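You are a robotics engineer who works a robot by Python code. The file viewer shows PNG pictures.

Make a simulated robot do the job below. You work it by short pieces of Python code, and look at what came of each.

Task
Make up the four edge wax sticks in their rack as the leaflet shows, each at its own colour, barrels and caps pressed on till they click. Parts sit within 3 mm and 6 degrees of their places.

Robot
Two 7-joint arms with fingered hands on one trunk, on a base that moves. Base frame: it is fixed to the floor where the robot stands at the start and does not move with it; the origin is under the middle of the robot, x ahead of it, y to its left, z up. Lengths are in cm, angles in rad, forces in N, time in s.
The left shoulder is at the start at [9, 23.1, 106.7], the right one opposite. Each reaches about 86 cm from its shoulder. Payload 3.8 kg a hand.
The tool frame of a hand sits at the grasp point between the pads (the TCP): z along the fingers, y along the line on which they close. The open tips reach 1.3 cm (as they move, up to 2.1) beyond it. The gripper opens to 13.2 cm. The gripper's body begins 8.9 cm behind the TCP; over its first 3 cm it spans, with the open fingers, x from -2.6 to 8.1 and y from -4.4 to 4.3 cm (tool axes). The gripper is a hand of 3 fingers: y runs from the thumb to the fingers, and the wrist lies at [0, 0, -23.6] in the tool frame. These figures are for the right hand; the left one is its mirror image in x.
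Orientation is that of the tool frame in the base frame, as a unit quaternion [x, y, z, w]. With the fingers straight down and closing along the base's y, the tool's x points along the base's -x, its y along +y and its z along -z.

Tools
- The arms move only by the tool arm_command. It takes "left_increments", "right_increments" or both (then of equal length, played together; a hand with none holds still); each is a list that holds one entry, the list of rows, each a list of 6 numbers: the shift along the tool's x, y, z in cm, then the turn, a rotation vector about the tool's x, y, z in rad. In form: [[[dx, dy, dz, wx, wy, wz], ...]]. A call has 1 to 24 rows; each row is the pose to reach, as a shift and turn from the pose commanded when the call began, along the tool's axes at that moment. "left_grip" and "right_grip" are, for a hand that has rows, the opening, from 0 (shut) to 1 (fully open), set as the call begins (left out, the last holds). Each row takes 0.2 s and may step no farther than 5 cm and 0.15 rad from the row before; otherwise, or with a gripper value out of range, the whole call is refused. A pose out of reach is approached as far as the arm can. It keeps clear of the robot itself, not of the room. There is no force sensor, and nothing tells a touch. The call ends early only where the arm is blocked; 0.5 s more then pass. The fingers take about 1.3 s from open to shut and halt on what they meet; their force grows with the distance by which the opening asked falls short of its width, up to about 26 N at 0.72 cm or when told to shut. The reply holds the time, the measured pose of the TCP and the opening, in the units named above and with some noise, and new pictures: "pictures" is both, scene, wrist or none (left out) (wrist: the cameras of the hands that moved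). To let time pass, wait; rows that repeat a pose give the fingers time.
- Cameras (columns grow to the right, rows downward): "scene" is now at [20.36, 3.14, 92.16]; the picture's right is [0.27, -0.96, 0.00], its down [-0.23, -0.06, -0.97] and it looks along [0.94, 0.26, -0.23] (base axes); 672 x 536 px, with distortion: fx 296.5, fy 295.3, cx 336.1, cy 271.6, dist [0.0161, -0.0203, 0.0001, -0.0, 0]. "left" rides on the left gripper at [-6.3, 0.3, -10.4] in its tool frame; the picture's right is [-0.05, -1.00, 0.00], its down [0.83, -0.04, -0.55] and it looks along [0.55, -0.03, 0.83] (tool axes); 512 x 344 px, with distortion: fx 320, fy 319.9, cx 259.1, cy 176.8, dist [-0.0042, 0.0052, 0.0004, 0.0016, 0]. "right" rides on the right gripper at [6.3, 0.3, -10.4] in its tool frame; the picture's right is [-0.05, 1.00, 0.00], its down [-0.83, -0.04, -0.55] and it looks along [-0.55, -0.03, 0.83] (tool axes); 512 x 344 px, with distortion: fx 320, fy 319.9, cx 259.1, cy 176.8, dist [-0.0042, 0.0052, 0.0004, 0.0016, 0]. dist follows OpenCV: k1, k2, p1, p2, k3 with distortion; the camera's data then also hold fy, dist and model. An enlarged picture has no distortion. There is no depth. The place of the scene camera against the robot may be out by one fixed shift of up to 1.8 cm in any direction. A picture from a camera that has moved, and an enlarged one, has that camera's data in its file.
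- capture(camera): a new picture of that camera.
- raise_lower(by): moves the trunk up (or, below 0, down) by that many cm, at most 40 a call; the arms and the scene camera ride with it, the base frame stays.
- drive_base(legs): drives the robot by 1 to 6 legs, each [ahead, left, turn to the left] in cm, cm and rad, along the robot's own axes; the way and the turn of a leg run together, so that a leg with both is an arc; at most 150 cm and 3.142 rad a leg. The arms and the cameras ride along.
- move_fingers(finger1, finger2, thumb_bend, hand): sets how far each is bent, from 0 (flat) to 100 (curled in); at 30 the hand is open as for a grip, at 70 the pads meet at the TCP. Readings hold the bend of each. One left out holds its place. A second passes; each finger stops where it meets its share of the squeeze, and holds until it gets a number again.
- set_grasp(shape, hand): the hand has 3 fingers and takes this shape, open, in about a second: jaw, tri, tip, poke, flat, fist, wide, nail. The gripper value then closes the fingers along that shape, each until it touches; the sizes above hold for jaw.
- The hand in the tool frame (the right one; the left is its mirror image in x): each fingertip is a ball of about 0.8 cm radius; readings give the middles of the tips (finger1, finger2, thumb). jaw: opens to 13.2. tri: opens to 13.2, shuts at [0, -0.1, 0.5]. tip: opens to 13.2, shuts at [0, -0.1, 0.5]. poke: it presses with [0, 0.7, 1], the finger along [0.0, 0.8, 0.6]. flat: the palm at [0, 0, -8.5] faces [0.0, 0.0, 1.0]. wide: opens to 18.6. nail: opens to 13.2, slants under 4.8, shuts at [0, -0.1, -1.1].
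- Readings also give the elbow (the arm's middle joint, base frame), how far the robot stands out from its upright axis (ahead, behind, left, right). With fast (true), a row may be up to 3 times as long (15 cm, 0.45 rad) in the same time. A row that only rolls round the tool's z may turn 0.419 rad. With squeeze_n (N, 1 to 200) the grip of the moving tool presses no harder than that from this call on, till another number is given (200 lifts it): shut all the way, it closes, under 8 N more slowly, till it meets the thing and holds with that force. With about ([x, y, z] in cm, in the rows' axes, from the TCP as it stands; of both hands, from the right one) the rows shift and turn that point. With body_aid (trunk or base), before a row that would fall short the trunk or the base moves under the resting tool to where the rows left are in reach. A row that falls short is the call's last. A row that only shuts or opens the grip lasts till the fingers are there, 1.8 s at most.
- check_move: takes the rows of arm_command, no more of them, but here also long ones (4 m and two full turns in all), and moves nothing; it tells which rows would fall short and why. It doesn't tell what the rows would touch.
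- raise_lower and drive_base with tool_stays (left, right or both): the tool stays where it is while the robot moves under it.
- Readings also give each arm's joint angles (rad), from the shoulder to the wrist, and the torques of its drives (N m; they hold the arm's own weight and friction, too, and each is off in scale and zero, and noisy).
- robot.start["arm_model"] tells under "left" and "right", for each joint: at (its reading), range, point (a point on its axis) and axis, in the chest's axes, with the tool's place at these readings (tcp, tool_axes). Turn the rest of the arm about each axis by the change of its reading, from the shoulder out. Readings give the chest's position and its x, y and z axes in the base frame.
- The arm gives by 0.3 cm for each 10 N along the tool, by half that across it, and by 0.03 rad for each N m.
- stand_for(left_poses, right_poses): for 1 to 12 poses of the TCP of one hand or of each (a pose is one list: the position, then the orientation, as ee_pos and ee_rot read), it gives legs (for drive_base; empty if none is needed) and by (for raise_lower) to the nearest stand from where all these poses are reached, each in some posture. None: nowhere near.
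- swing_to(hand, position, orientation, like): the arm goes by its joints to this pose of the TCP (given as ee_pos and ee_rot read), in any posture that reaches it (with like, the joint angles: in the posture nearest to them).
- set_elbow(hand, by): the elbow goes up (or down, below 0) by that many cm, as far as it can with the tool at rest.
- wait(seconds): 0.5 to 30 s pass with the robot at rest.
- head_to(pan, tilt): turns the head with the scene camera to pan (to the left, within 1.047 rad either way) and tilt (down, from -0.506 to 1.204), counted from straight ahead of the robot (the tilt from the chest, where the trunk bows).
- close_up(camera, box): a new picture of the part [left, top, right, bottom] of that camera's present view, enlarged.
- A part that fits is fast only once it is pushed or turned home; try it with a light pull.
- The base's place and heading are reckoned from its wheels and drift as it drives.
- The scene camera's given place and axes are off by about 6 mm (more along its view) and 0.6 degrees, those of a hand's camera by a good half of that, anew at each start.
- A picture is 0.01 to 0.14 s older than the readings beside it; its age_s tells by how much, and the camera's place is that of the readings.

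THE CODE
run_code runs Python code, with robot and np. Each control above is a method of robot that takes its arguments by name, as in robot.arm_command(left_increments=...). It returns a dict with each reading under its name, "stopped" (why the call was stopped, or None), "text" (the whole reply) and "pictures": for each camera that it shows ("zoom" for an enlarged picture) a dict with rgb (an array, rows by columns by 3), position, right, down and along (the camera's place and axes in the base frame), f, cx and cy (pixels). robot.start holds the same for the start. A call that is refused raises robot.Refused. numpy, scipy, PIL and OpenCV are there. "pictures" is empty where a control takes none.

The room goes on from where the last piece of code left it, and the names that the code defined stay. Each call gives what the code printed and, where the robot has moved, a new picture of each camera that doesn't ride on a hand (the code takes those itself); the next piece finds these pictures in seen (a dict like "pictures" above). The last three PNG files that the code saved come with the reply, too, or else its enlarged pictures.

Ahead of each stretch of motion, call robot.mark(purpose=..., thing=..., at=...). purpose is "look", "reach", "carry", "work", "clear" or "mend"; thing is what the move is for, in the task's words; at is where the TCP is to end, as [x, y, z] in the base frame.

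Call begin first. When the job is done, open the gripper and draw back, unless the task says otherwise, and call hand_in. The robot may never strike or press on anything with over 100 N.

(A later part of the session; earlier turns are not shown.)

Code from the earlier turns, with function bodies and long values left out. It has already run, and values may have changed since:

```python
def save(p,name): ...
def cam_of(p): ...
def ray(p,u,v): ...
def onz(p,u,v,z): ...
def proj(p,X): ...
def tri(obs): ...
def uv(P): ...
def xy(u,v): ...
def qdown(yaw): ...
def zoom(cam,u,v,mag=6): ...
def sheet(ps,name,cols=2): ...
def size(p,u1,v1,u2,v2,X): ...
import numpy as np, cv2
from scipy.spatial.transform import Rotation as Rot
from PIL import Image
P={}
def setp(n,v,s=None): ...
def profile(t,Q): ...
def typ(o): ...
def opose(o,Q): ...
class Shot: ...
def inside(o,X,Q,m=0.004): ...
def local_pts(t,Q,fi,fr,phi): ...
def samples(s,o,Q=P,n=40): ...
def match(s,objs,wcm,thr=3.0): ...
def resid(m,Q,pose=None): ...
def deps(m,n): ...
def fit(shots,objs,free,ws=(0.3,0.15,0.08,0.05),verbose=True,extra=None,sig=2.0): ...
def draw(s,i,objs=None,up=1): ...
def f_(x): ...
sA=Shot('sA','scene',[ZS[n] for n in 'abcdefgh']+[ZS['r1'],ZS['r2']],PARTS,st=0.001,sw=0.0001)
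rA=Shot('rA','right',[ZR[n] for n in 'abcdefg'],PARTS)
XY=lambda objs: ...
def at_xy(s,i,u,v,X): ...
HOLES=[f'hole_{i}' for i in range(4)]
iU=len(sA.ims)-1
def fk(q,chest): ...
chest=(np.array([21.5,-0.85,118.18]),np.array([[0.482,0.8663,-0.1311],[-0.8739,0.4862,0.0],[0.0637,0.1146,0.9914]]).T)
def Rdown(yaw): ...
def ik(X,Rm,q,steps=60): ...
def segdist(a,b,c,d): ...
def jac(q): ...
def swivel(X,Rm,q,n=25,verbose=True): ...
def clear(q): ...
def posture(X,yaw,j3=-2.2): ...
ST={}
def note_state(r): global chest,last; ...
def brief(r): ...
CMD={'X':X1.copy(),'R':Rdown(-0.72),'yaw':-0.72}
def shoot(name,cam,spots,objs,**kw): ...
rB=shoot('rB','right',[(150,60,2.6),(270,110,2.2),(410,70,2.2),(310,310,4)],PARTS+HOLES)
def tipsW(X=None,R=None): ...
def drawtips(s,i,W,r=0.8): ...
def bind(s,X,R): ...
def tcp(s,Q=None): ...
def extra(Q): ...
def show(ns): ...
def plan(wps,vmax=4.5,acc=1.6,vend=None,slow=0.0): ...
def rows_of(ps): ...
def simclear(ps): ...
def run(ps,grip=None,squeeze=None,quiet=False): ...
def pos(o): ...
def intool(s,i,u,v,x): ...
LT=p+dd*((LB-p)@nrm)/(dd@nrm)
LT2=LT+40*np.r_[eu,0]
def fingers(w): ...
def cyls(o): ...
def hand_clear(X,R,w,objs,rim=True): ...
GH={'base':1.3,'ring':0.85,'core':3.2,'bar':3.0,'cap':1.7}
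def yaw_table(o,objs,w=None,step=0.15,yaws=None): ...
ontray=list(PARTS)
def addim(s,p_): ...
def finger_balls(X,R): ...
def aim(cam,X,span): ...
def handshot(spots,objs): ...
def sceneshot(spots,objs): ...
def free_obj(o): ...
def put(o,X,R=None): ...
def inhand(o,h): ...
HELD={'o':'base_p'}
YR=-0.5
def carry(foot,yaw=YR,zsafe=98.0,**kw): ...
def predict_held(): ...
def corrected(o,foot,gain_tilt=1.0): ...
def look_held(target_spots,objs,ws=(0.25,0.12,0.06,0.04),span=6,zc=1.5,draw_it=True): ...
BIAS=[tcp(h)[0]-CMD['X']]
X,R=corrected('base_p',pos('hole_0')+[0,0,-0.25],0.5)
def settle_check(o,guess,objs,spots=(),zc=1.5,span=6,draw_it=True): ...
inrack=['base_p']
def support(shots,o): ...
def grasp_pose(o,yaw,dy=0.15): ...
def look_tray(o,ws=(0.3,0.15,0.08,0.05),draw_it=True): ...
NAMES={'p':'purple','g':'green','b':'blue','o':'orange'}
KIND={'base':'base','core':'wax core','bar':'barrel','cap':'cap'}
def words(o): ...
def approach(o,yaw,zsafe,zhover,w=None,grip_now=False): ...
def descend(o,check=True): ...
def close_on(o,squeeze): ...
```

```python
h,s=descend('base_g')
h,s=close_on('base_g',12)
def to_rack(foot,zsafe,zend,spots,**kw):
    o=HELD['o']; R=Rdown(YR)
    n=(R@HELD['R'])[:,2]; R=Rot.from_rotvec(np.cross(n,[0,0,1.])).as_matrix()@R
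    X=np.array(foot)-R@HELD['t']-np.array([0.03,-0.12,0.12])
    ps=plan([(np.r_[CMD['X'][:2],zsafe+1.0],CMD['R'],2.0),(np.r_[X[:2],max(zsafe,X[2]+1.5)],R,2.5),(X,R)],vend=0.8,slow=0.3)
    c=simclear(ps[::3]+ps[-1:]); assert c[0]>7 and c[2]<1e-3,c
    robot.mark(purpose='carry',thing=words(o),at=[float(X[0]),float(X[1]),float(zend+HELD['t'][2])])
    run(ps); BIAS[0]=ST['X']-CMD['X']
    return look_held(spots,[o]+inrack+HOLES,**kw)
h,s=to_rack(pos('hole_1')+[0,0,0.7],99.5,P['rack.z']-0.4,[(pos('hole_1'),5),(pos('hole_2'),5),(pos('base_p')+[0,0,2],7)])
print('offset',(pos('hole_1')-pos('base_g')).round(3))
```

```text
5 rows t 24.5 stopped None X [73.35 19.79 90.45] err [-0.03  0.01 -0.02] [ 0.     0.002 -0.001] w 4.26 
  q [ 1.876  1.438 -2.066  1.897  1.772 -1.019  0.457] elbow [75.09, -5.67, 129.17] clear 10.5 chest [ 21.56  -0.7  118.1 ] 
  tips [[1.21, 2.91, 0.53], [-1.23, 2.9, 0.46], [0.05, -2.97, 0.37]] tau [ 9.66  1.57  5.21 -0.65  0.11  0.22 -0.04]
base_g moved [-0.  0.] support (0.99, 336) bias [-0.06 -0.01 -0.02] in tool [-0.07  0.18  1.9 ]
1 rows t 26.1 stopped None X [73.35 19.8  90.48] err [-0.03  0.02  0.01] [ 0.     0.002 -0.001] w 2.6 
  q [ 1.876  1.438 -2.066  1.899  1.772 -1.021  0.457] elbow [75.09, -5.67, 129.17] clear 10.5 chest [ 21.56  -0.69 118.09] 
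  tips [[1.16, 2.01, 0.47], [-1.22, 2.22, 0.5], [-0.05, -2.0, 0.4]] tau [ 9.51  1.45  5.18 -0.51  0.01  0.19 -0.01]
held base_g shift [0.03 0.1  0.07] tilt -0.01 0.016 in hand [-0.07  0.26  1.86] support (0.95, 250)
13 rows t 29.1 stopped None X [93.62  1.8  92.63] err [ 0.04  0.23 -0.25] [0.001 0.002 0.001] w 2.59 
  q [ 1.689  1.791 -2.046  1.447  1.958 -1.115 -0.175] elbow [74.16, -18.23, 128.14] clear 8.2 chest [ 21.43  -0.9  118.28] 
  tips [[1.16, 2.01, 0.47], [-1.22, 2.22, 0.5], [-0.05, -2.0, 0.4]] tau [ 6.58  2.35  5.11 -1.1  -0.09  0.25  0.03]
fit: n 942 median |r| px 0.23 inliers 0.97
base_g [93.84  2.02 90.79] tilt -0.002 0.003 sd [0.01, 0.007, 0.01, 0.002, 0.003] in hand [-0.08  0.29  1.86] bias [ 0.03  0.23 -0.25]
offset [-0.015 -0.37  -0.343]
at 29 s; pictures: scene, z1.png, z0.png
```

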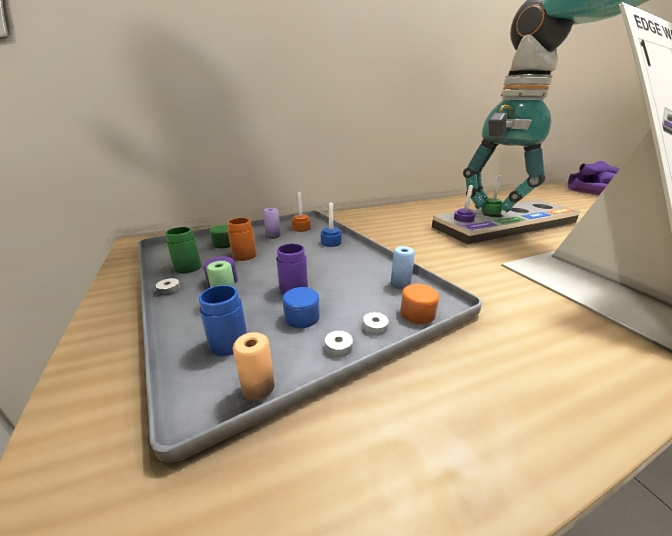

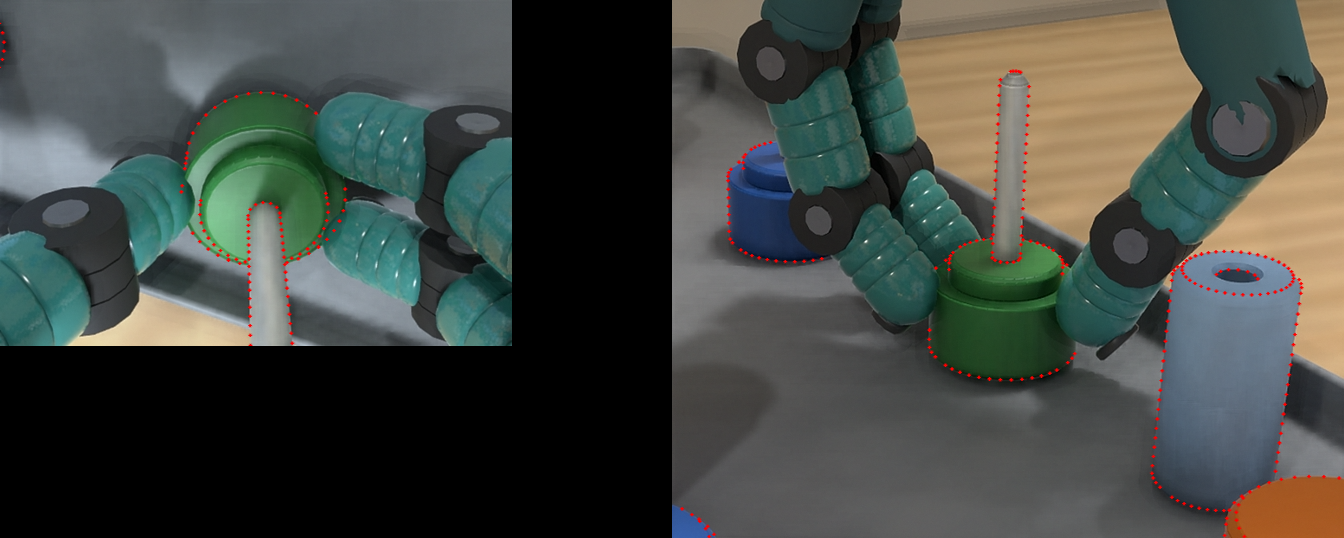

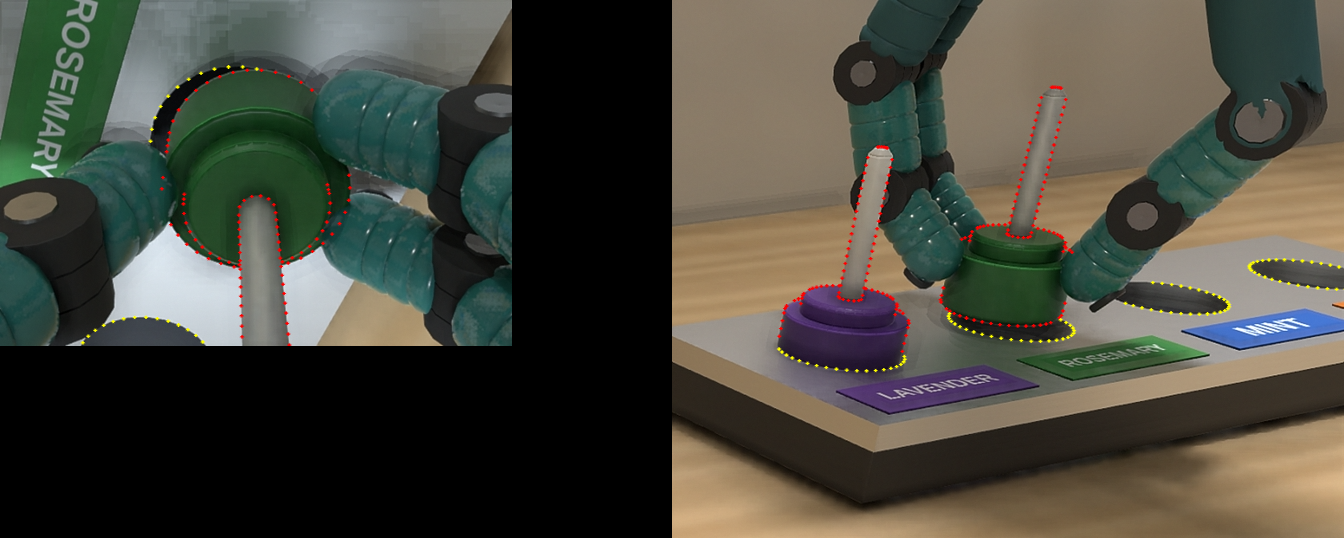

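```python
def align(o,foot,spots,objs,tol=0.08,n=3,**kw):
    "small corrections until the held part's foot is over `foot`"
    for k in range(n):
        off=np.array(foot())-pos(o)
        if np.linalg.norm(off[:2])<tol and abs(off[2])<0.35 and np.hypot(P[o+'.ax'],P[o+'.ay'])<0.02: return True
        X,R=corrected(o,foot(),1.0 if np.hypot(P[o+'.ax'],P[o+'.ay'])>0.008 else 0)
        X=X+0.3*BIAS[0]*(k==0)
        run([(CMD['X']+(X-CMD['X'])*0.6,R),(X,R)],quiet=True)
        global h,s
        h,s=look_held(spots,objs,**kw); print('  offset',(np.array(foot())-pos(o)).round(3),'q',ST['q'])
    return np.linalg.norm((np.array(foot())-pos(o))[:2])<tol
spots=[(pos('hole_1'),5),(pos('hole_2'),5),(pos('base_p')+[0,0,2],7)]; objs=['base_g']+inrack+HOLES
ok=align('base_g',lambda:pos('hole_1')+[0,0,0.25],spots,objs); print(ok)
```

```text
fit: n 944 median |r| px 0.24 inliers 0.97
base_g [93.88  1.7  90.67] tilt -0.001 0.002 sd [0.009, 0.007, 0.01, 0.002, 0.003] in hand [-0.06  0.29  1.84] bias [ 0.09  0.19 -0.22]
  offset [-0.052 -0.042  0.029] q [ 1.684  1.796 -2.046  1.445  1.96  -1.11  -0.183]
True
at 30 s; pictures: scene, z0.png
```

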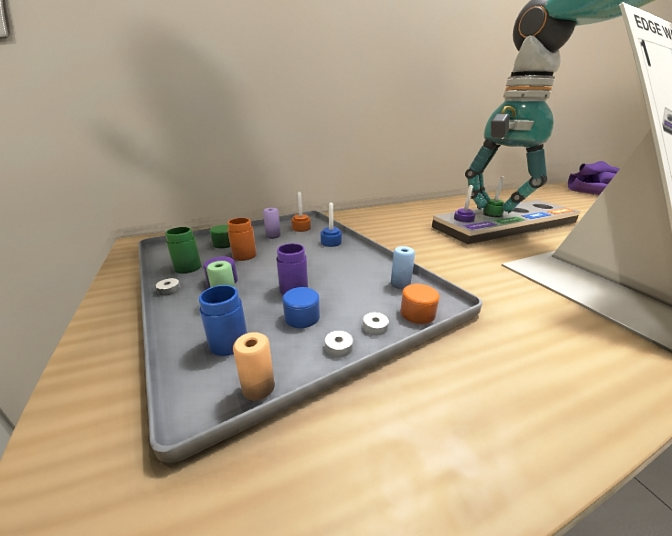

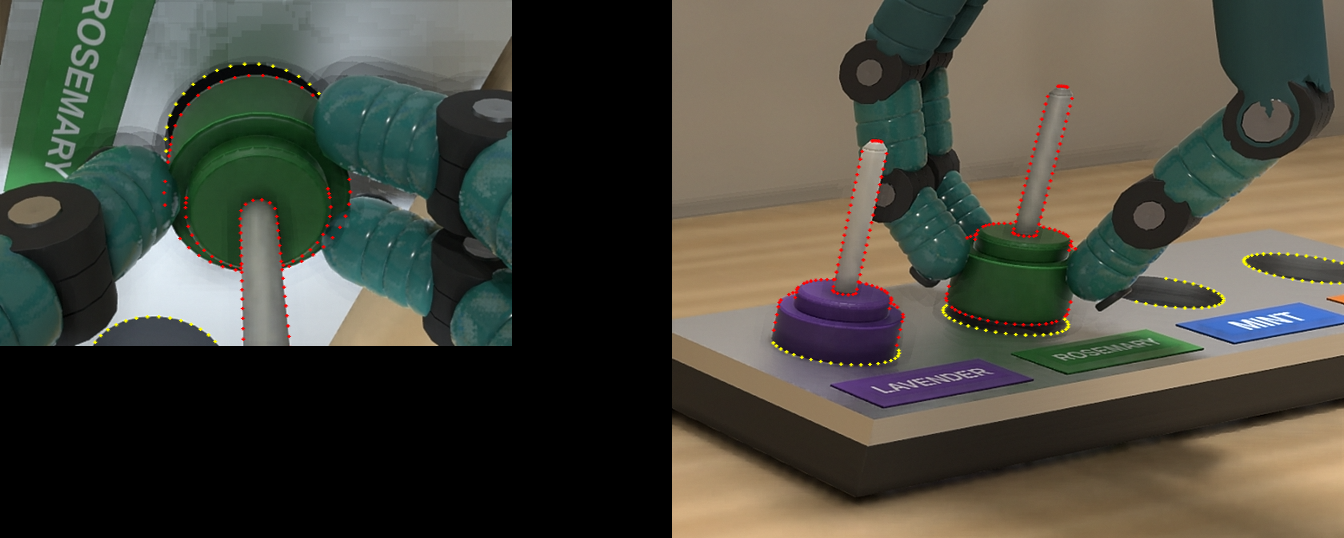

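```python
def align(o,foot,spots,objs,tol=0.08,n=3,**kw):
    "small corrections until the held part's foot is over `foot`"
    global h,s
    for k in range(n):
        off=np.array(foot())-pos(o); tilt=np.hypot(P[o+'.ax'],P[o+'.ay'])
        if np.linalg.norm(off[:2])<tol and abs(off[2])<0.4 and tilt<0.02: return True
        X,R=corrected(o,foot(),1.0 if tilt>0.008 else 0)
        run([(CMD['X']+(X-CMD['X'])*0.6,R),(X,R)],quiet=True)
        h,s=look_held(spots,objs,**kw); print('  offset',(np.array(foot())-pos(o)).round(3))
    return np.linalg.norm((np.array(foot())-pos(o))[:2])<tol*1.3
def lower(o,foot,n=3):
    X,R=corrected(o,foot,0); X0=CMD['X'].copy()
    ts=(1-np.cos(np.pi*np.arange(1,n+1)/n))/2
    run([(np.r_[X[:2],X0[2]+(X[2]-X0[2])*t],R) for t in ts],quiet=True)
def let_go(o,w):
    robot.mark(purpose='clear',thing=words(o),at=[float(v) for v in CMD['X']])
    run([(CMD['X'],CMD['R'])],grip=w/13.2,quiet=True)
def seat_base(o,k,spots):
    global h,s
    objs=[o]+inrack+HOLES
    lower(o,pos(f'hole_{k}')+[0,0,-0.36])
    h,s=look_held(spots,objs); off=pos(f'hole_{k}')-pos(o); print('  offset',off.round(3))
    assert off[2]>0.2 and np.linalg.norm(off[:2])<0.16
    let_go(o,4.2)
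    h,s=settle_check(o,pos(f'hole_{k}')-[0,0,0.7],objs,spots); inrack.append(o)
    assert abs(pos(o)[2]-P['rack.z']+0.7)<0.08
    sheet([draw(h,0),draw(s,0)],'z2.png')
seat_base('base_g',1,spots)
h,s=approach('base_b',-0.38,98.3,96.8)
```

```text
fit: n 793 median |r| px 0.17 inliers 0.96
base_g [93.76  1.61 90.18] tilt -0.001 -0.002 sd [0.013, 0.008, 0.012, 0.002, 0.003] in hand [-0.09  0.3   1.85] bias [-0.01  0.15 -0.11]
  offset [0.064 0.043 0.267]
fit: n 878 median |r| px 0.18 inliers 0.96
base_g [93.83  1.58 89.74] vs guess [ 0.   -0.08  0.  ] tilt -0.002 -0.001
11 rows t 34.5 stopped None X [78.35 26.1  96.73] err [-0.17 -0.01 -0.07] [ 0.     0.002 -0.   ] w 4.26 
  q [ 1.845  1.3   -1.911  1.518  1.939 -1.223  0.328] elbow [74.52, -1.94, 129.64] clear 14.5 chest [ 21.45  -0.89 118.27] 
  tips [[1.27, 2.93, 0.45], [-1.19, 2.86, 0.49], [0.07, -2.98, 0.37]] tau [ 1.194e+01  2.690e+00  5.620e+00 -1.180e+00  1.000e-02  2.700e-01
 -3.000e-02]
base_b moved [-0.  0.] support (1.0, 237) bias [-0.13  0.06 -0.1 ] in tool [-0.14  0.15  8.16]
at 35 s; pictures: scene, z2.png, z0.png
```

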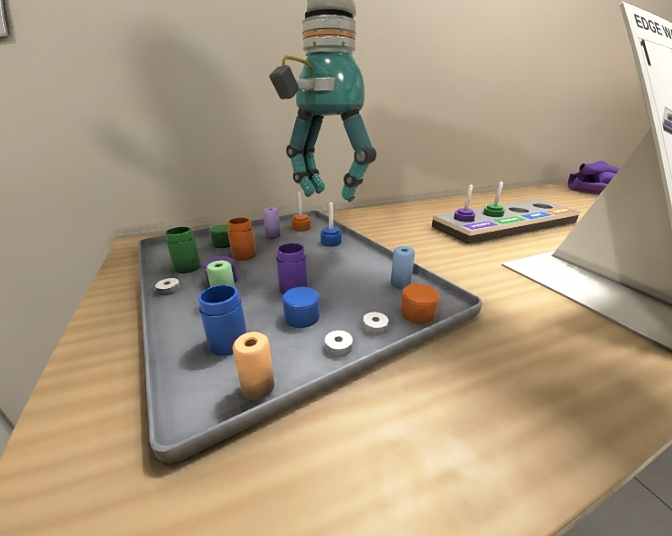

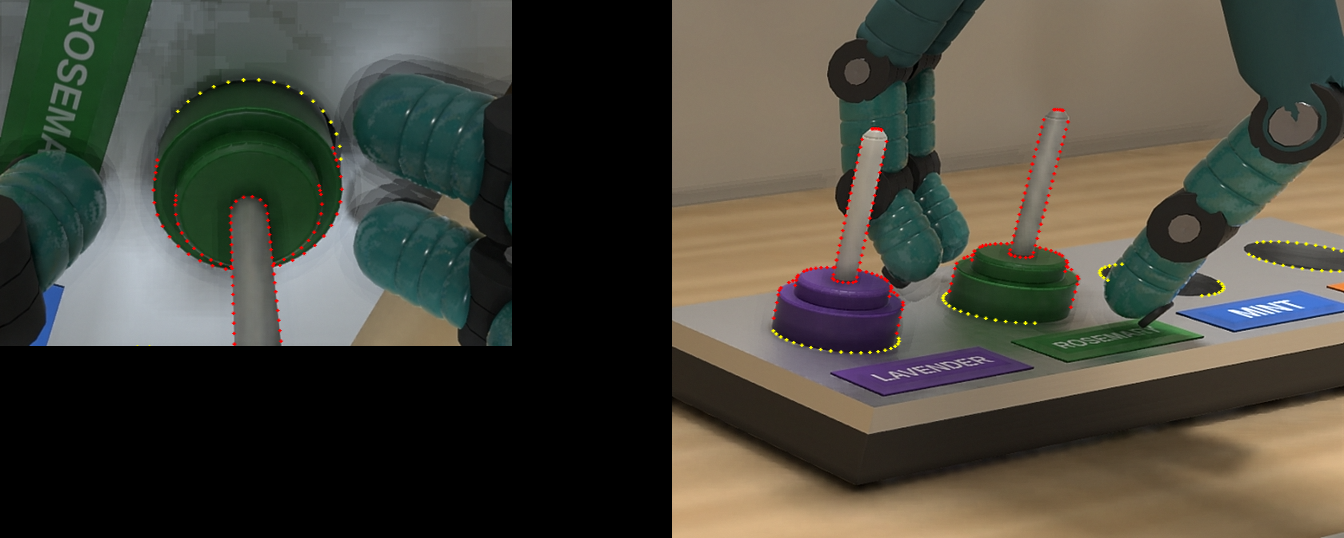

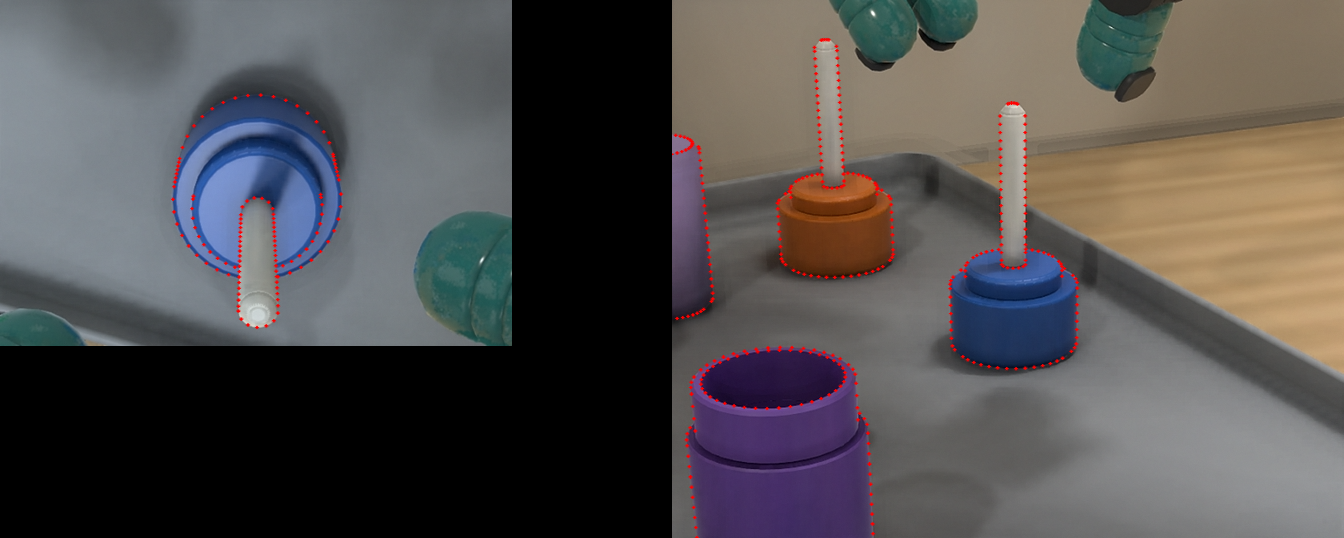

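```python
def to_rack(foot,zsafe,zend,spots,**kw):
    o=HELD['o']; R=Rdown(YR)
    n=(R@HELD['R'])[:,2]; R=Rot.from_rotvec(np.cross(n,[0,0,1.])).as_matrix()@R
    X=np.array(foot)-R@HELD['t']
    ps=plan([(np.r_[CMD['X'][:2],zsafe+1.0],CMD['R'],2.0),(np.r_[X[:2],max(zsafe,X[2]+1.5)],R,2.5),(X,R)],vend=0.8,slow=0.3)
    c=simclear(ps[::3]+ps[-1:]); print('sim',c); assert c[0]>7 and c[2]<1e-3,c
    robot.mark(purpose='carry',thing=words(o),at=[float(X[0]),float(X[1]),float(zend+HELD['t'][2])])
    run(ps); BIAS[0]=ST['X']-CMD['X']
    return look_held(spots,[o]+inrack+HOLES,**kw)
h,s=descend('base_b')
h,s=close_on('base_b',12)
spots=[(pos('hole_2'),5),(pos('hole_3'),5),(pos('base_g')+[0,0,2],7)]
h,s=to_rack(pos('hole_2')+[0,0,0.8],99.5,P['rack.z']-0.4,spots)
print('offset',(pos('hole_2')-pos('base_b')).round(3))
zf=zoom('scene',590,50,4); save(zf,'z2.png'); qf=ST['q'].copy()
```

```text
5 rows t 35.9 stopped None X [78.62 26.17 90.51] err [0.02 0.09 0.04] [0.    0.002 0.002] w 4.26 
  q [ 1.751  1.251 -1.951  1.506  1.909 -1.087  0.337] elbow [74.59, -0.62, 126.69] clear 12.1 chest [ 21.48  -0.91 118.17] 
  tips [[1.27, 2.93, 0.45], [-1.19, 2.86, 0.49], [0.07, -2.98, 0.37]] tau [12.01  2.83  5.16 -1.07 -0.11  0.25  0.03]
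base_b moved [0.01 0.  ] support (0.95, 280) bias [-0.05  0.08 -0.04] in tool [0.02 0.11 1.88]
1 rows t 37.2 stopped None X [78.63 26.17 90.54] err [0.03 0.09 0.07] [ 0.     0.002 -0.002] w 2.47 
  q [ 1.751  1.251 -1.951  1.506  1.909 -1.089  0.337] elbow [74.59, -0.62, 126.69] clear 12.1 chest [ 21.48  -0.9  118.17] 
  tips [[1.17, 2.04, 0.52], [-1.21, 2.16, 0.56], [-0.03, -2.02, 0.38]] tau [12.3   3.39  5.07 -0.92 -0.02  0.23  0.02]
held base_b shift [0.03 0.05 0.  ] tilt -0.002 0.006 in hand [-0.01  0.16  1.9 ] support (0.94, 218)
sim (np.float64(8.5), array([ 1.68,  1.8 , -2.11,  1.25,  2.07, -1.15, -0.41]), np.float64(0.0))
14 rows t 40.5 stopped None X [97.6  -3.38 93.34] err [-0.13  0.09  0.19] [0.001 0.002 0.003] w 2.36 
  q [ 1.717  1.801 -2.14   1.25   2.079 -1.148 -0.417] elbow [73.94, -18.46, 127.79] clear 8.7 chest [ 21.51  -0.86 118.13] 
  tips [[1.17, 2.04, 0.52], [-1.2, 2.01, 0.48], [-0.01, -2.03, 0.35]] tau [ 5.4   2.05  4.73 -1.69 -0.1   0.27  0.02]
fit: n 1082 median |r| px 0.17 inliers 0.97
base_b [97.8  -3.09 91.46] tilt -0.014 -0.01 sd [0.009, 0.007, 0.009, 0.002, 0.003] in hand [-0.    0.23  1.85] bias [-0.05  0.18  0.16]
offset [ 0.024 -0.248 -1.01 ]
at 40 s; pictures: scene, z1.png, z0.png, z2.png
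```

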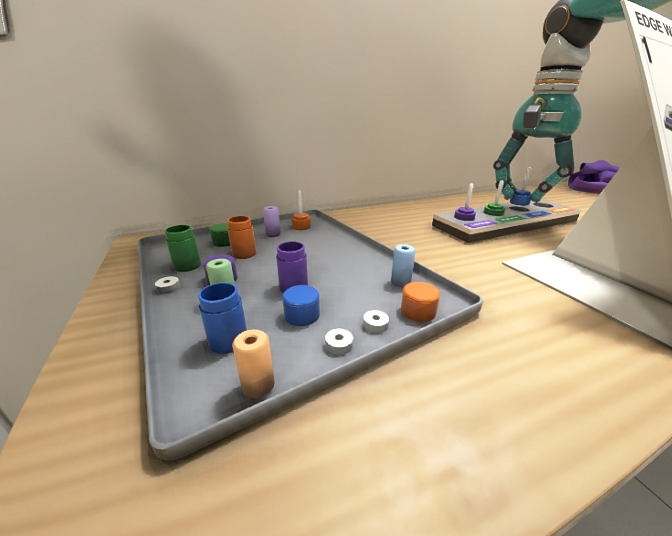

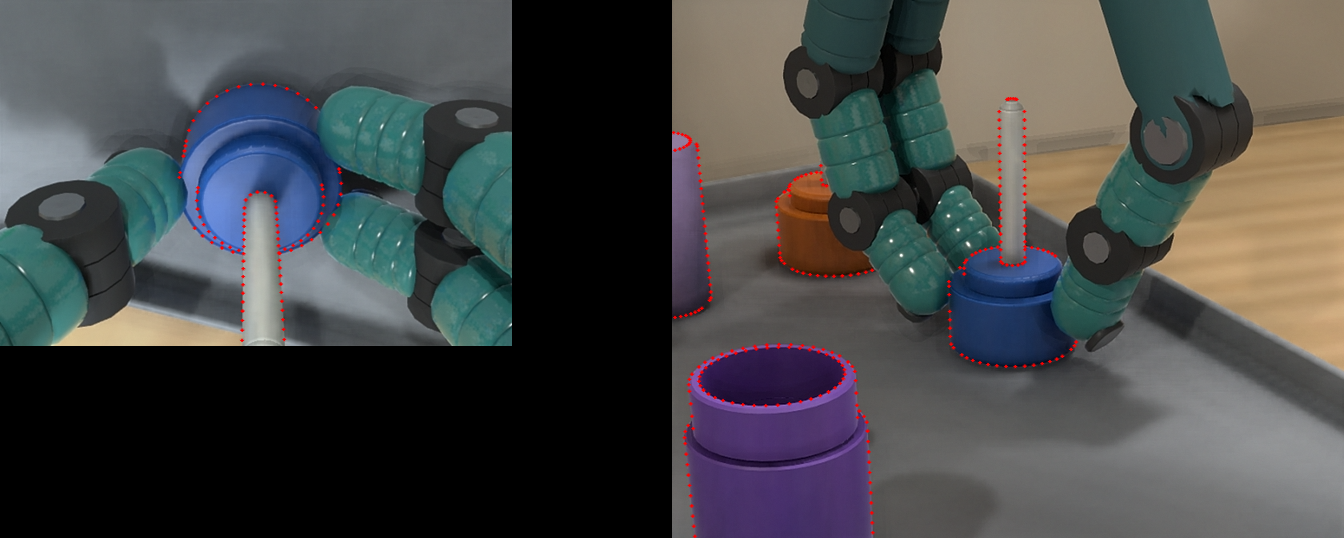

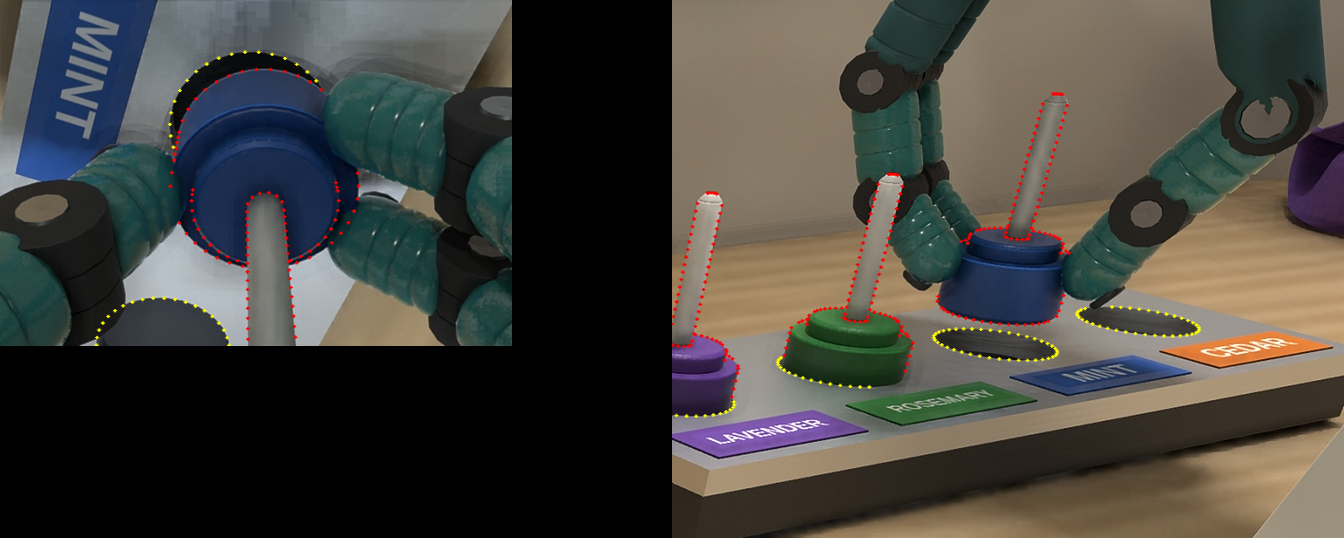

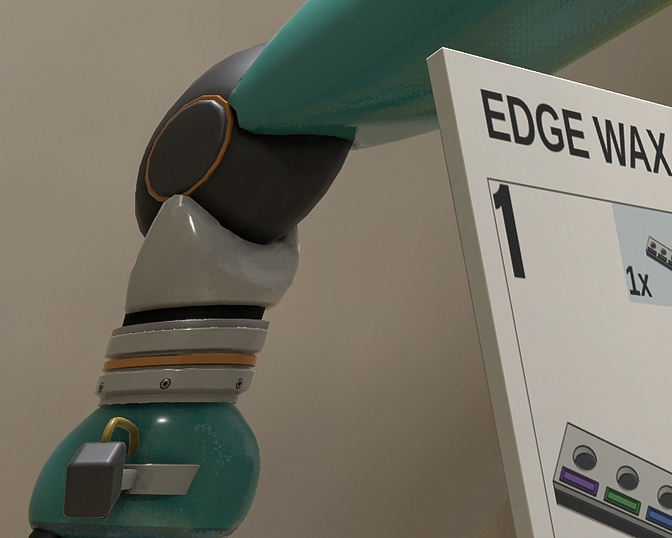

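```python
tmp=Shot('tmp','scene',[zf],[]); x_,_,pp=fk(qf,chest); f_=(pp[5]-pp[4])/np.linalg.norm(pp[5]-pp[4])
for u,v in [(355,148),(438,130),(560,72),(620,40),(668,8),(300,5)]:
    o_,d_=tmp.ray(0,u,v); A=np.array([f_,-d_]).T; t_=np.linalg.lstsq(A,o_-pp[5],rcond=None)[0]
    print((u,v),'along',t_[0].round(1),'radius',np.linalg.norm(pp[5]+t_[0]*f_-o_-t_[1]*d_).round(1))
print('closest at',min([(segdist(pp[5]-t*f_,pp[5]-t*f_,LT,LT2).round(1),t) for t in range(30)]))
objs=['base_b']+inrack+HOLES
assert align('base_b',lambda:pos('hole_2')+[0,0,0.25],spots,objs)
seat_base('base_b',2,spots)
print(' '.join(f'{y}:{c:.1f}{n[-3:]}' for y,c,n in yaw_table('base_o',ontray,yaws=np.arange(-1.3,0.4,0.15))))
h,s=approach('base_o',-0.3,98.3,96.8)
```

```text
(355, 148) along -3.4 radius 1.9
(438, 130) along -5.7 radius 3.0
(560, 72) along -8.8 radius 3.4
(620, 40) along -10.2 radius 3.5
(668, 8) along -11.2 radius 3.4
(300, 5) along -3.2 radius 3.6
closest at (np.float64(8.7), 13)
fit: n 1041 median |r| px 0.24 inliers 0.97
base_b [97.88 -3.37 90.63] tilt 0.002 0.0 sd [0.01, 0.008, 0.01, 0.002, 0.004] in hand [-0.01  0.23  1.88] bias [-0.02  0.15  0.13]
  offset [-0.051  0.03   0.068]
fit: n 816 median |r| px 0.18 inliers 0.97
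base_b [97.85 -3.42 90.03] tilt -0.002 -0.01 sd [0.015, 0.01, 0.012, 0.002, 0.003] in hand [-0.05  0.24  1.88] bias [-0.03  0.08  0.07]
  offset [-0.024  0.084  0.412]
fit: n 864 median |r| px 0.17 inliers 0.98
base_b [97.83 -3.41 89.74] vs guess [ 0.   -0.08 -0.  ] tilt -0.003 -0.003
-1.3:1.1rim -1.15:1.0rim -1.0:1.0rim -0.85:1.1rim -0.7:1.2rim -0.55:1.1rim -0.4:1.0rim -0.25:1.1rim -0.1:1.1rim 0.05:1.1e_p 0.2:0.5e_p 0.35:-0.2e_p
13 rows t 46.3 stopped None X [83.19 32.69 96.91] err [-0.04 -0.02  0.11] [ 0.     0.    -0.001] w 4.26 
  q [ 1.794  1.052 -1.911  1.026  2.073 -1.302  0.005] elbow [72.19, 5.73, 126.72] clear 13.8 chest [ 21.5   -0.9  118.15] 
  tips [[1.2, 2.86, 0.48], [-1.23, 2.89, 0.53], [0.03, -3.09, 0.38]] tau [14.22  3.29  4.08 -2.2  -0.08  0.1   0.02]
base_o moved [-0.02 -0.01] support (0.99, 359) bias [-0.05 -0.06  0.02] in tool [-0.02  0.21  8.27]
at 46 s; pictures: scene, z2.png, z0.png
```

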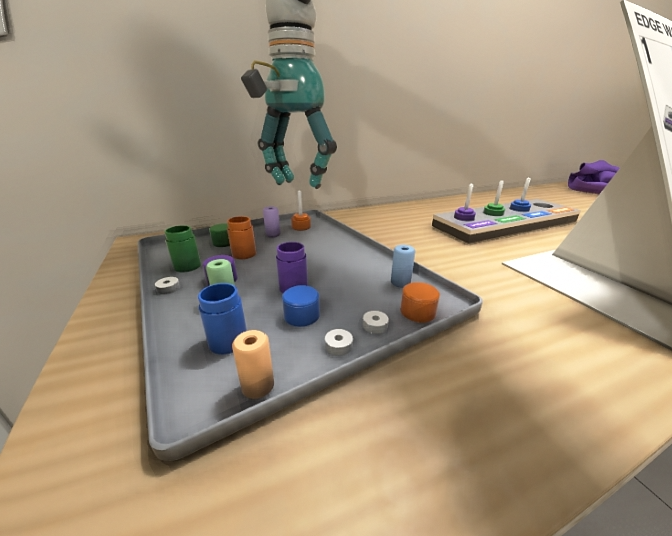

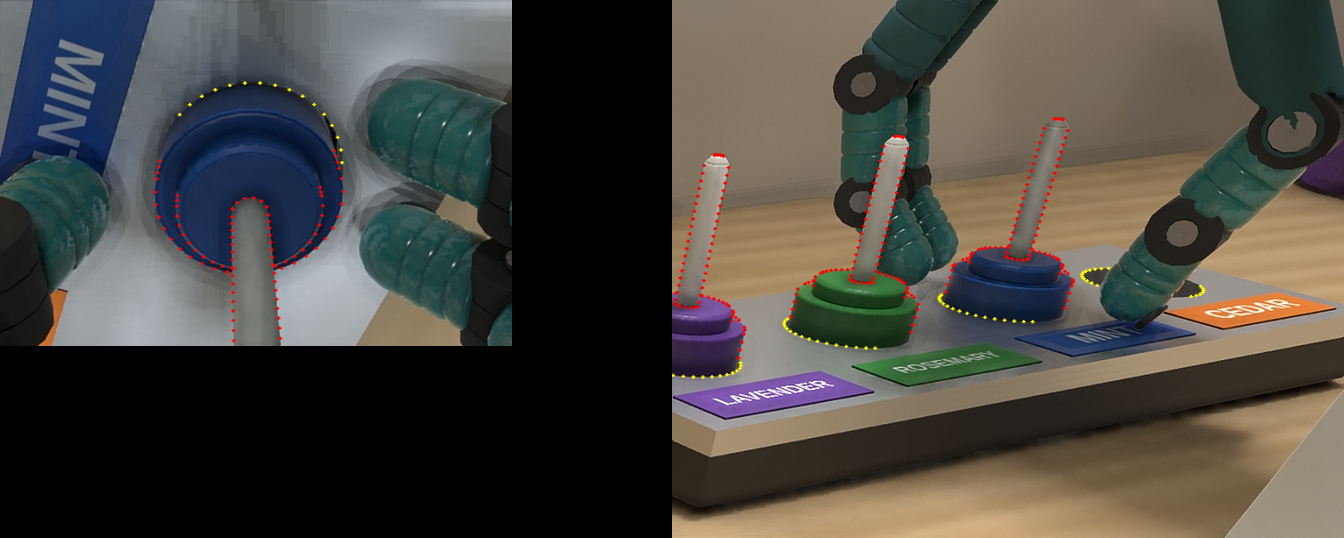

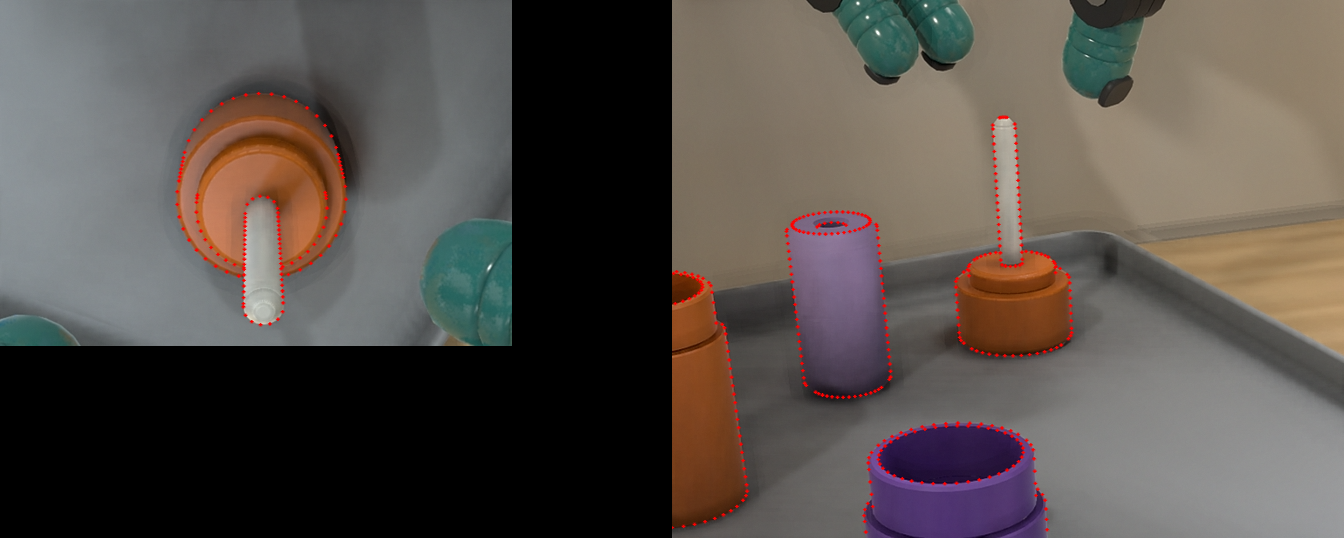

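```python
h,s=descend('base_o')
h,s=close_on('base_o',12)
spots=[(pos('hole_3'),5),(pos('base_b')+[0,0,2],7)]
h,s=to_rack(pos('hole_3')+[0,0,0.8],99.5,P['rack.z']-0.4,spots)
print('offset',(pos('hole_3')-pos('base_o')).round(3))
objs=['base_o']+inrack+HOLES
print(align('base_o',lambda:pos('hole_3')+[0,0,0.25],spots,objs), clear(ST['q']))
```

```text
5 rows t 47.7 stopped None X [83.34 32.74 90.44] err [ 0.09 -0.   -0.03] [-0.002  0.    -0.001] w 4.26 
  q [ 1.691e+00  1.007e+00 -1.925e+00  1.005e+00  2.070e+00 -1.192e+00
 -2.000e-03] elbow [72.56, 6.57, 123.84] clear 11.5 chest [ 21.51  -0.86 118.13] 
  tips [[1.2, 2.86, 0.48], [-1.23, 2.89, 0.53], [0.03, -3.09, 0.38]] tau [15.31  4.48  4.07 -1.69 -0.05  0.25  0.02]
base_o moved [0.01 0.01] support (0.94, 333) bias [ 0.02 -0.1  -0.01] in tool [0.07 0.2  1.91]
1 rows t 49.1 stopped None X [83.34 32.75 90.49] err [0.09 0.01 0.02] [-0.002  0.    -0.001] w 2.27 
  q [ 1.693  1.007 -1.927  1.007  2.07  -1.192  0.   ] elbow [72.56, 6.57, 123.84] clear 11.6 chest [ 21.51  -0.86 118.13] 
  tips [[1.16, 2.23, 0.49], [-1.22, 2.09, 0.49], [-0.11, -1.96, 0.45]] tau [ 1.458e+01  4.220e+00  4.070e+00 -1.820e+00  1.000e-02  2.000e-01
 -1.000e-02]
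held base_o shift [0.05 0.15 0.09] tilt 0.014 -0.052 in hand [0.05 0.36 1.88] support (0.56, 300)
sim (np.float64(8.5), array([ 1.5 ,  1.69, -2.1 ,  0.86,  2.34, -1.26, -0.75]), np.float64(0.0))
17 rows t 52.9 stopped None X [101.75  -8.63  93.09] err [-0.05  0.02 -0.04] [ 0.002 -0.002  0.005] w 2.3 
  q [ 1.478  1.696 -2.065  0.866  2.321 -1.26  -0.745] elbow [75.18, -15.72, 125.59] clear 8.5 chest [ 21.52  -0.82 118.09] 
  tips [[1.14, 2.15, 0.45], [-1.22, 2.09, 0.49], [-0.11, -1.96, 0.45]] tau [ 6.27  4.9   3.07 -2.53 -0.03  0.2   0.01]
fit: n 1010 median |r| px 0.18 inliers 0.97
base_o [101.66  -8.22  91.24] tilt 0.01 0.096 sd [0.01, 0.009, 0.009, 0.003, 0.006] in hand [0.13 0.33 1.87] bias [-0.08  0.09 -0.02]
offset [ 0.163 -0.112 -0.796]
fit: n 904 median |r| px 0.18 inliers 0.97
base_o [101.94  -8.19  90.6 ] tilt 0.005 0.007 sd [0.012, 0.01, 0.011, 0.004, 0.007] in hand [0.13 0.32 1.88] bias [ 0.05  0.24 -0.11]
  offset [-0.113 -0.141  0.094]
fit: n 902 median |r| px 0.18 inliers 0.96
base_o [101.88  -8.48  90.71] tilt 0.001 -0.009 sd [0.013, 0.01, 0.011, 0.004, 0.007] in hand [0.13 0.31 1.88] bias [ 0.1   0.09 -0.1 ]
  offset [-0.06   0.151 -0.013]
fit: n 1028 median |r| px 0.19 inliers 0.97
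base_o [101.79  -8.33  90.7 ] tilt -0.003 0.0 sd [0.011, 0.009, 0.01, 0.003, 0.006] in hand [0.13 0.31 1.89] bias [ 0.05  0.1  -0.09]
  offset [ 0.039  0.    -0.007]
True 7.959766730354242
at 55 s; pictures: scene, z1.png, z0.png
```

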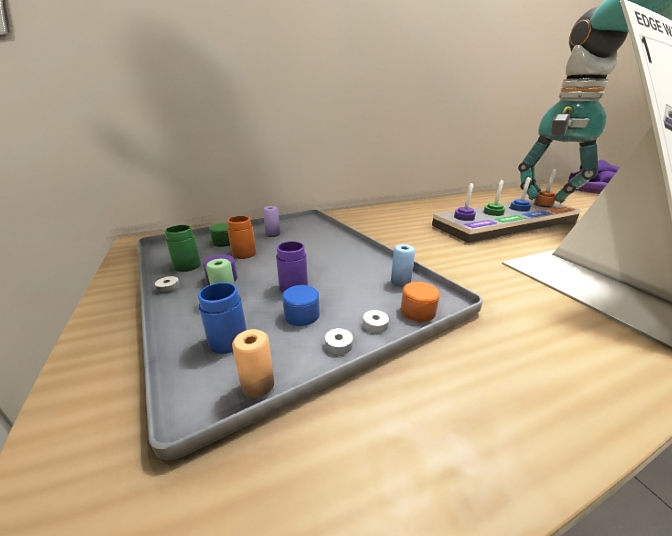

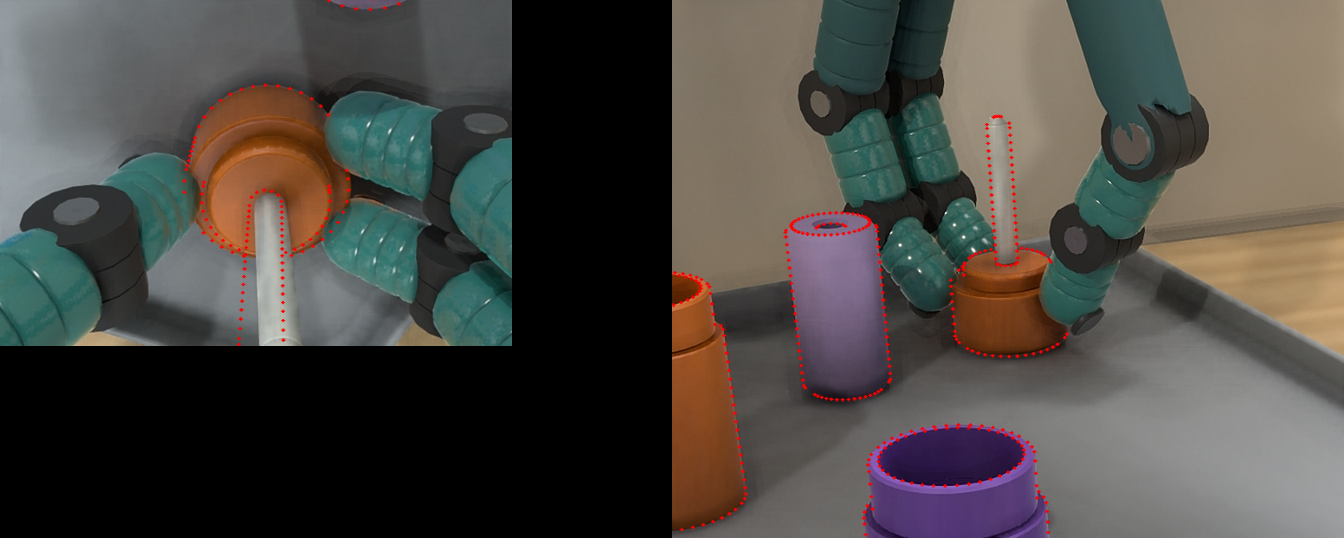

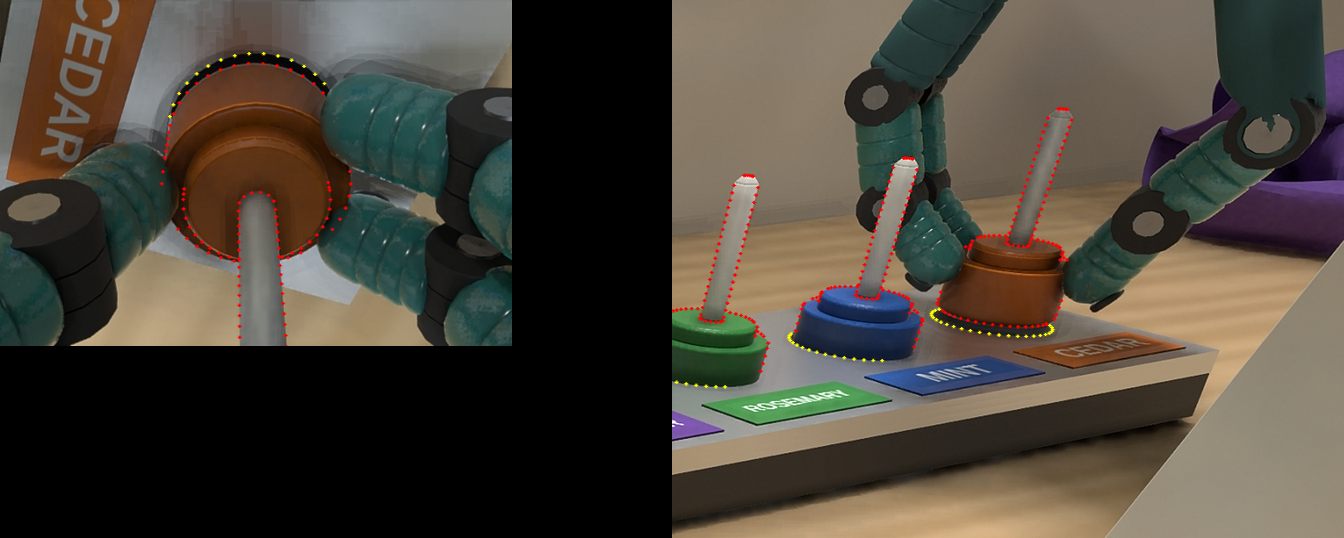

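```python
seat_base('base_o',3,spots)
for o in inrack: print(o,pos(o).round(2))
# rim from the hand camera's earlier views
save(draw(rA,4),'z0.png'); save(zoom('scene',165,290,6),'z1.png')
```

```text
fit: n 835 median |r| px 0.17 inliers 0.96
base_o [101.84  -8.35  90.2 ] tilt -0.006 -0.009 sd [0.023, 0.014, 0.012, 0.004, 0.008] in hand [0.1  0.32 1.89] bias [0.05 0.08 0.02]
  offset [-0.017  0.023  0.248]
fit: n 882 median |r| px 0.17 inliers 0.97
base_o [101.87  -8.39  89.74] vs guess [ 0.05 -0.06 -0.  ] tilt 0.003 0.007
base_p [89.9   6.68 89.75]
base_g [93.83  1.58 89.74]
base_b [97.83 -3.41 89.74]
base_o [101.87  -8.39  89.74]
Traceback (most recent call last):
  File "code46", line 5, in <module>
    save(draw(rA,4),'z0.png'); save(zoom('scene',165,290,6),'z1.png')
    ~~~~^^^^^^^^^^^^^^^^^^^^^
  File "code1", line 5, in save
    Image.fromarray(np.asarray(p['rgb']).astype(np.uint8)).save(name)
                               ~^^^^^^^
IndexError: only integers, slices (`:`), ellipsis (`...`), numpy.newaxis (`None`) and integer or boolean arrays are valid indices
at 57 s; pictures: scene, z0.png, z2.png
```

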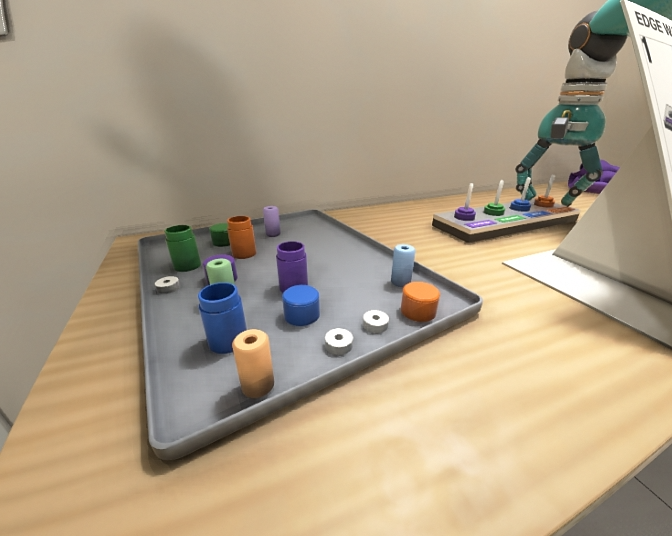

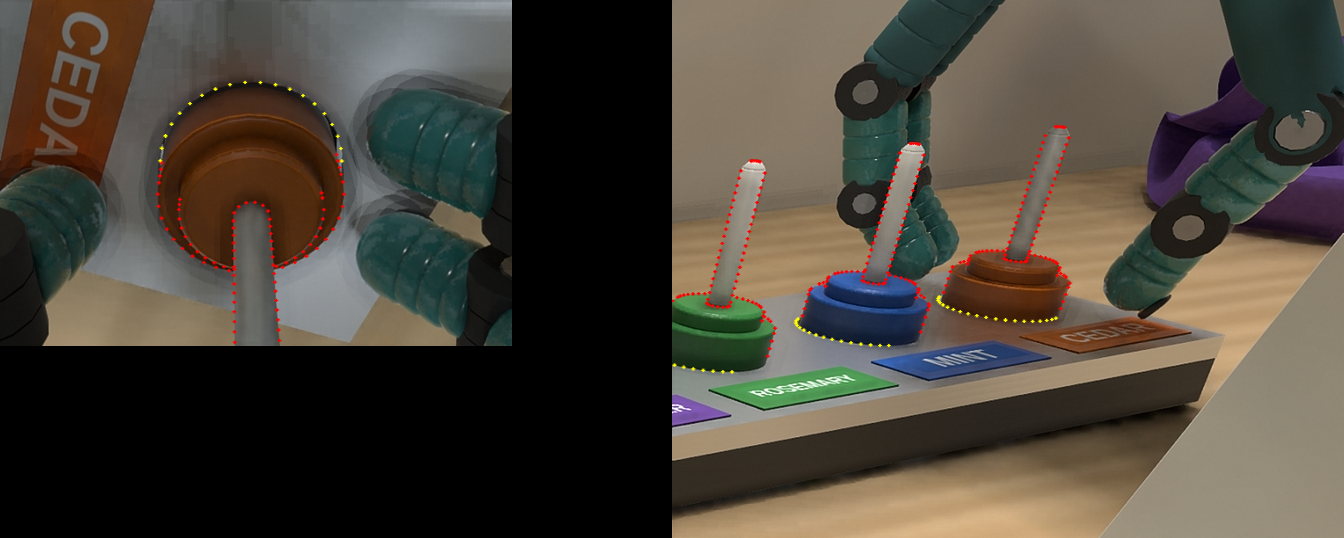

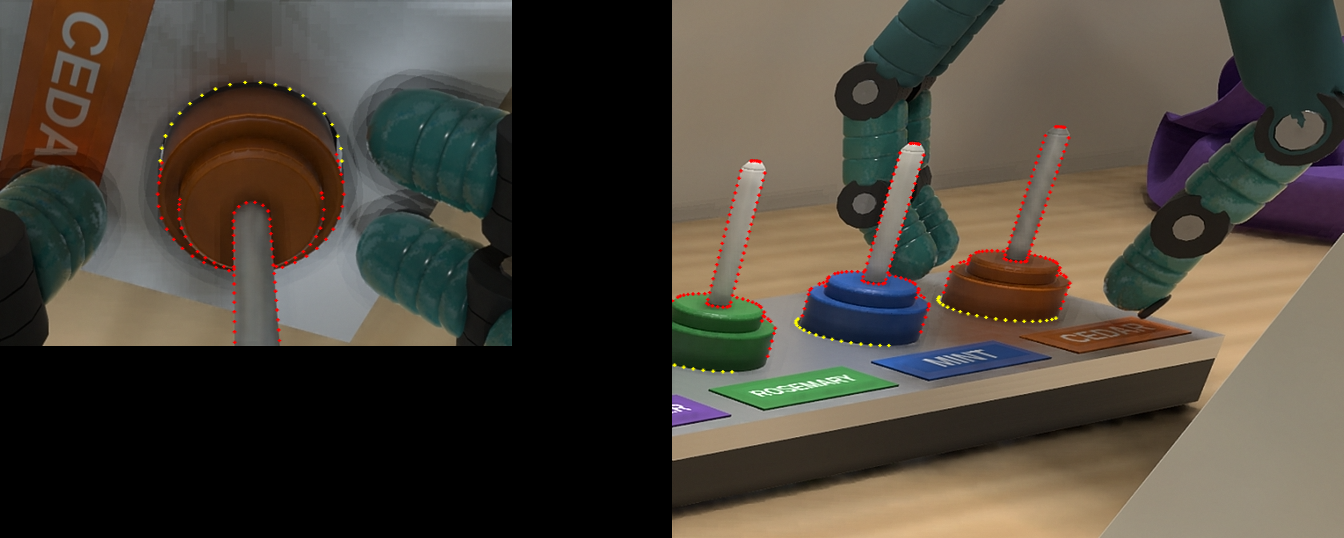

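```python
def save(p,name): Image.fromarray(np.asarray(p['rgb'] if isinstance(p,dict) else p).astype(np.uint8)).save(name)
TZ=P['tray.z']
RIM=np.array([sA.onz(iU,u/2,v/2,TZ+1.15) for u,v in [(336,878),(316,488),(630,433),(945,601)]])
def drawrim(s_,i,up=1):
    im=s_.ims[i]['rgb'].copy()
    for k in range(4):
        L=RIM[k]+(RIM[(k+1)%4]-RIM[k])*np.linspace(0,1,70)[:,None]
        for u,v in s_.pix(i,L):
            if abs(u)<2000 and abs(v)<2000: cv2.circle(im,(int(round(u)),int(round(v))),1,(255,0,0),-1)
    return im
sheet([drawrim(rA,4),drawrim(rB,0),drawrim(sA,7),drawrim(sA,1)],'z0.png')
Xt,Rt=tcp(h)
print('w',ST['w'],ST['tips'].tolist())
print('thumb PIP',intool(s,0,633,131,1.2),'DIP',intool(s,0,511,227,1.05),'nail',intool(s,0,468,318,0.3),'ball bottom',intool(s,0,460,311,0),'f1 PIP',intool(s,0,189,91,2.1),'DIP',intool(s,0,190,203,2.05))
save(zoom('scene',560,185,6),'z1.png')
```

```text
w 4.26 [[1.24, 2.94, 0.46], [-1.13, 2.87, 0.62], [-0.05, -3.14, 0.45]]
thumb PIP [ 1.2  -5.48 -4.77] DIP [ 1.05 -3.63 -1.77] nail [ 0.3  -3.36  1.2 ] ball bottom [ 0.   -3.08  1.11] f1 PIP [ 2.1   5.37 -4.67] DIP [ 2.05  4.49 -1.35]
at 57 s; pictures: z0.png, z1.png
```

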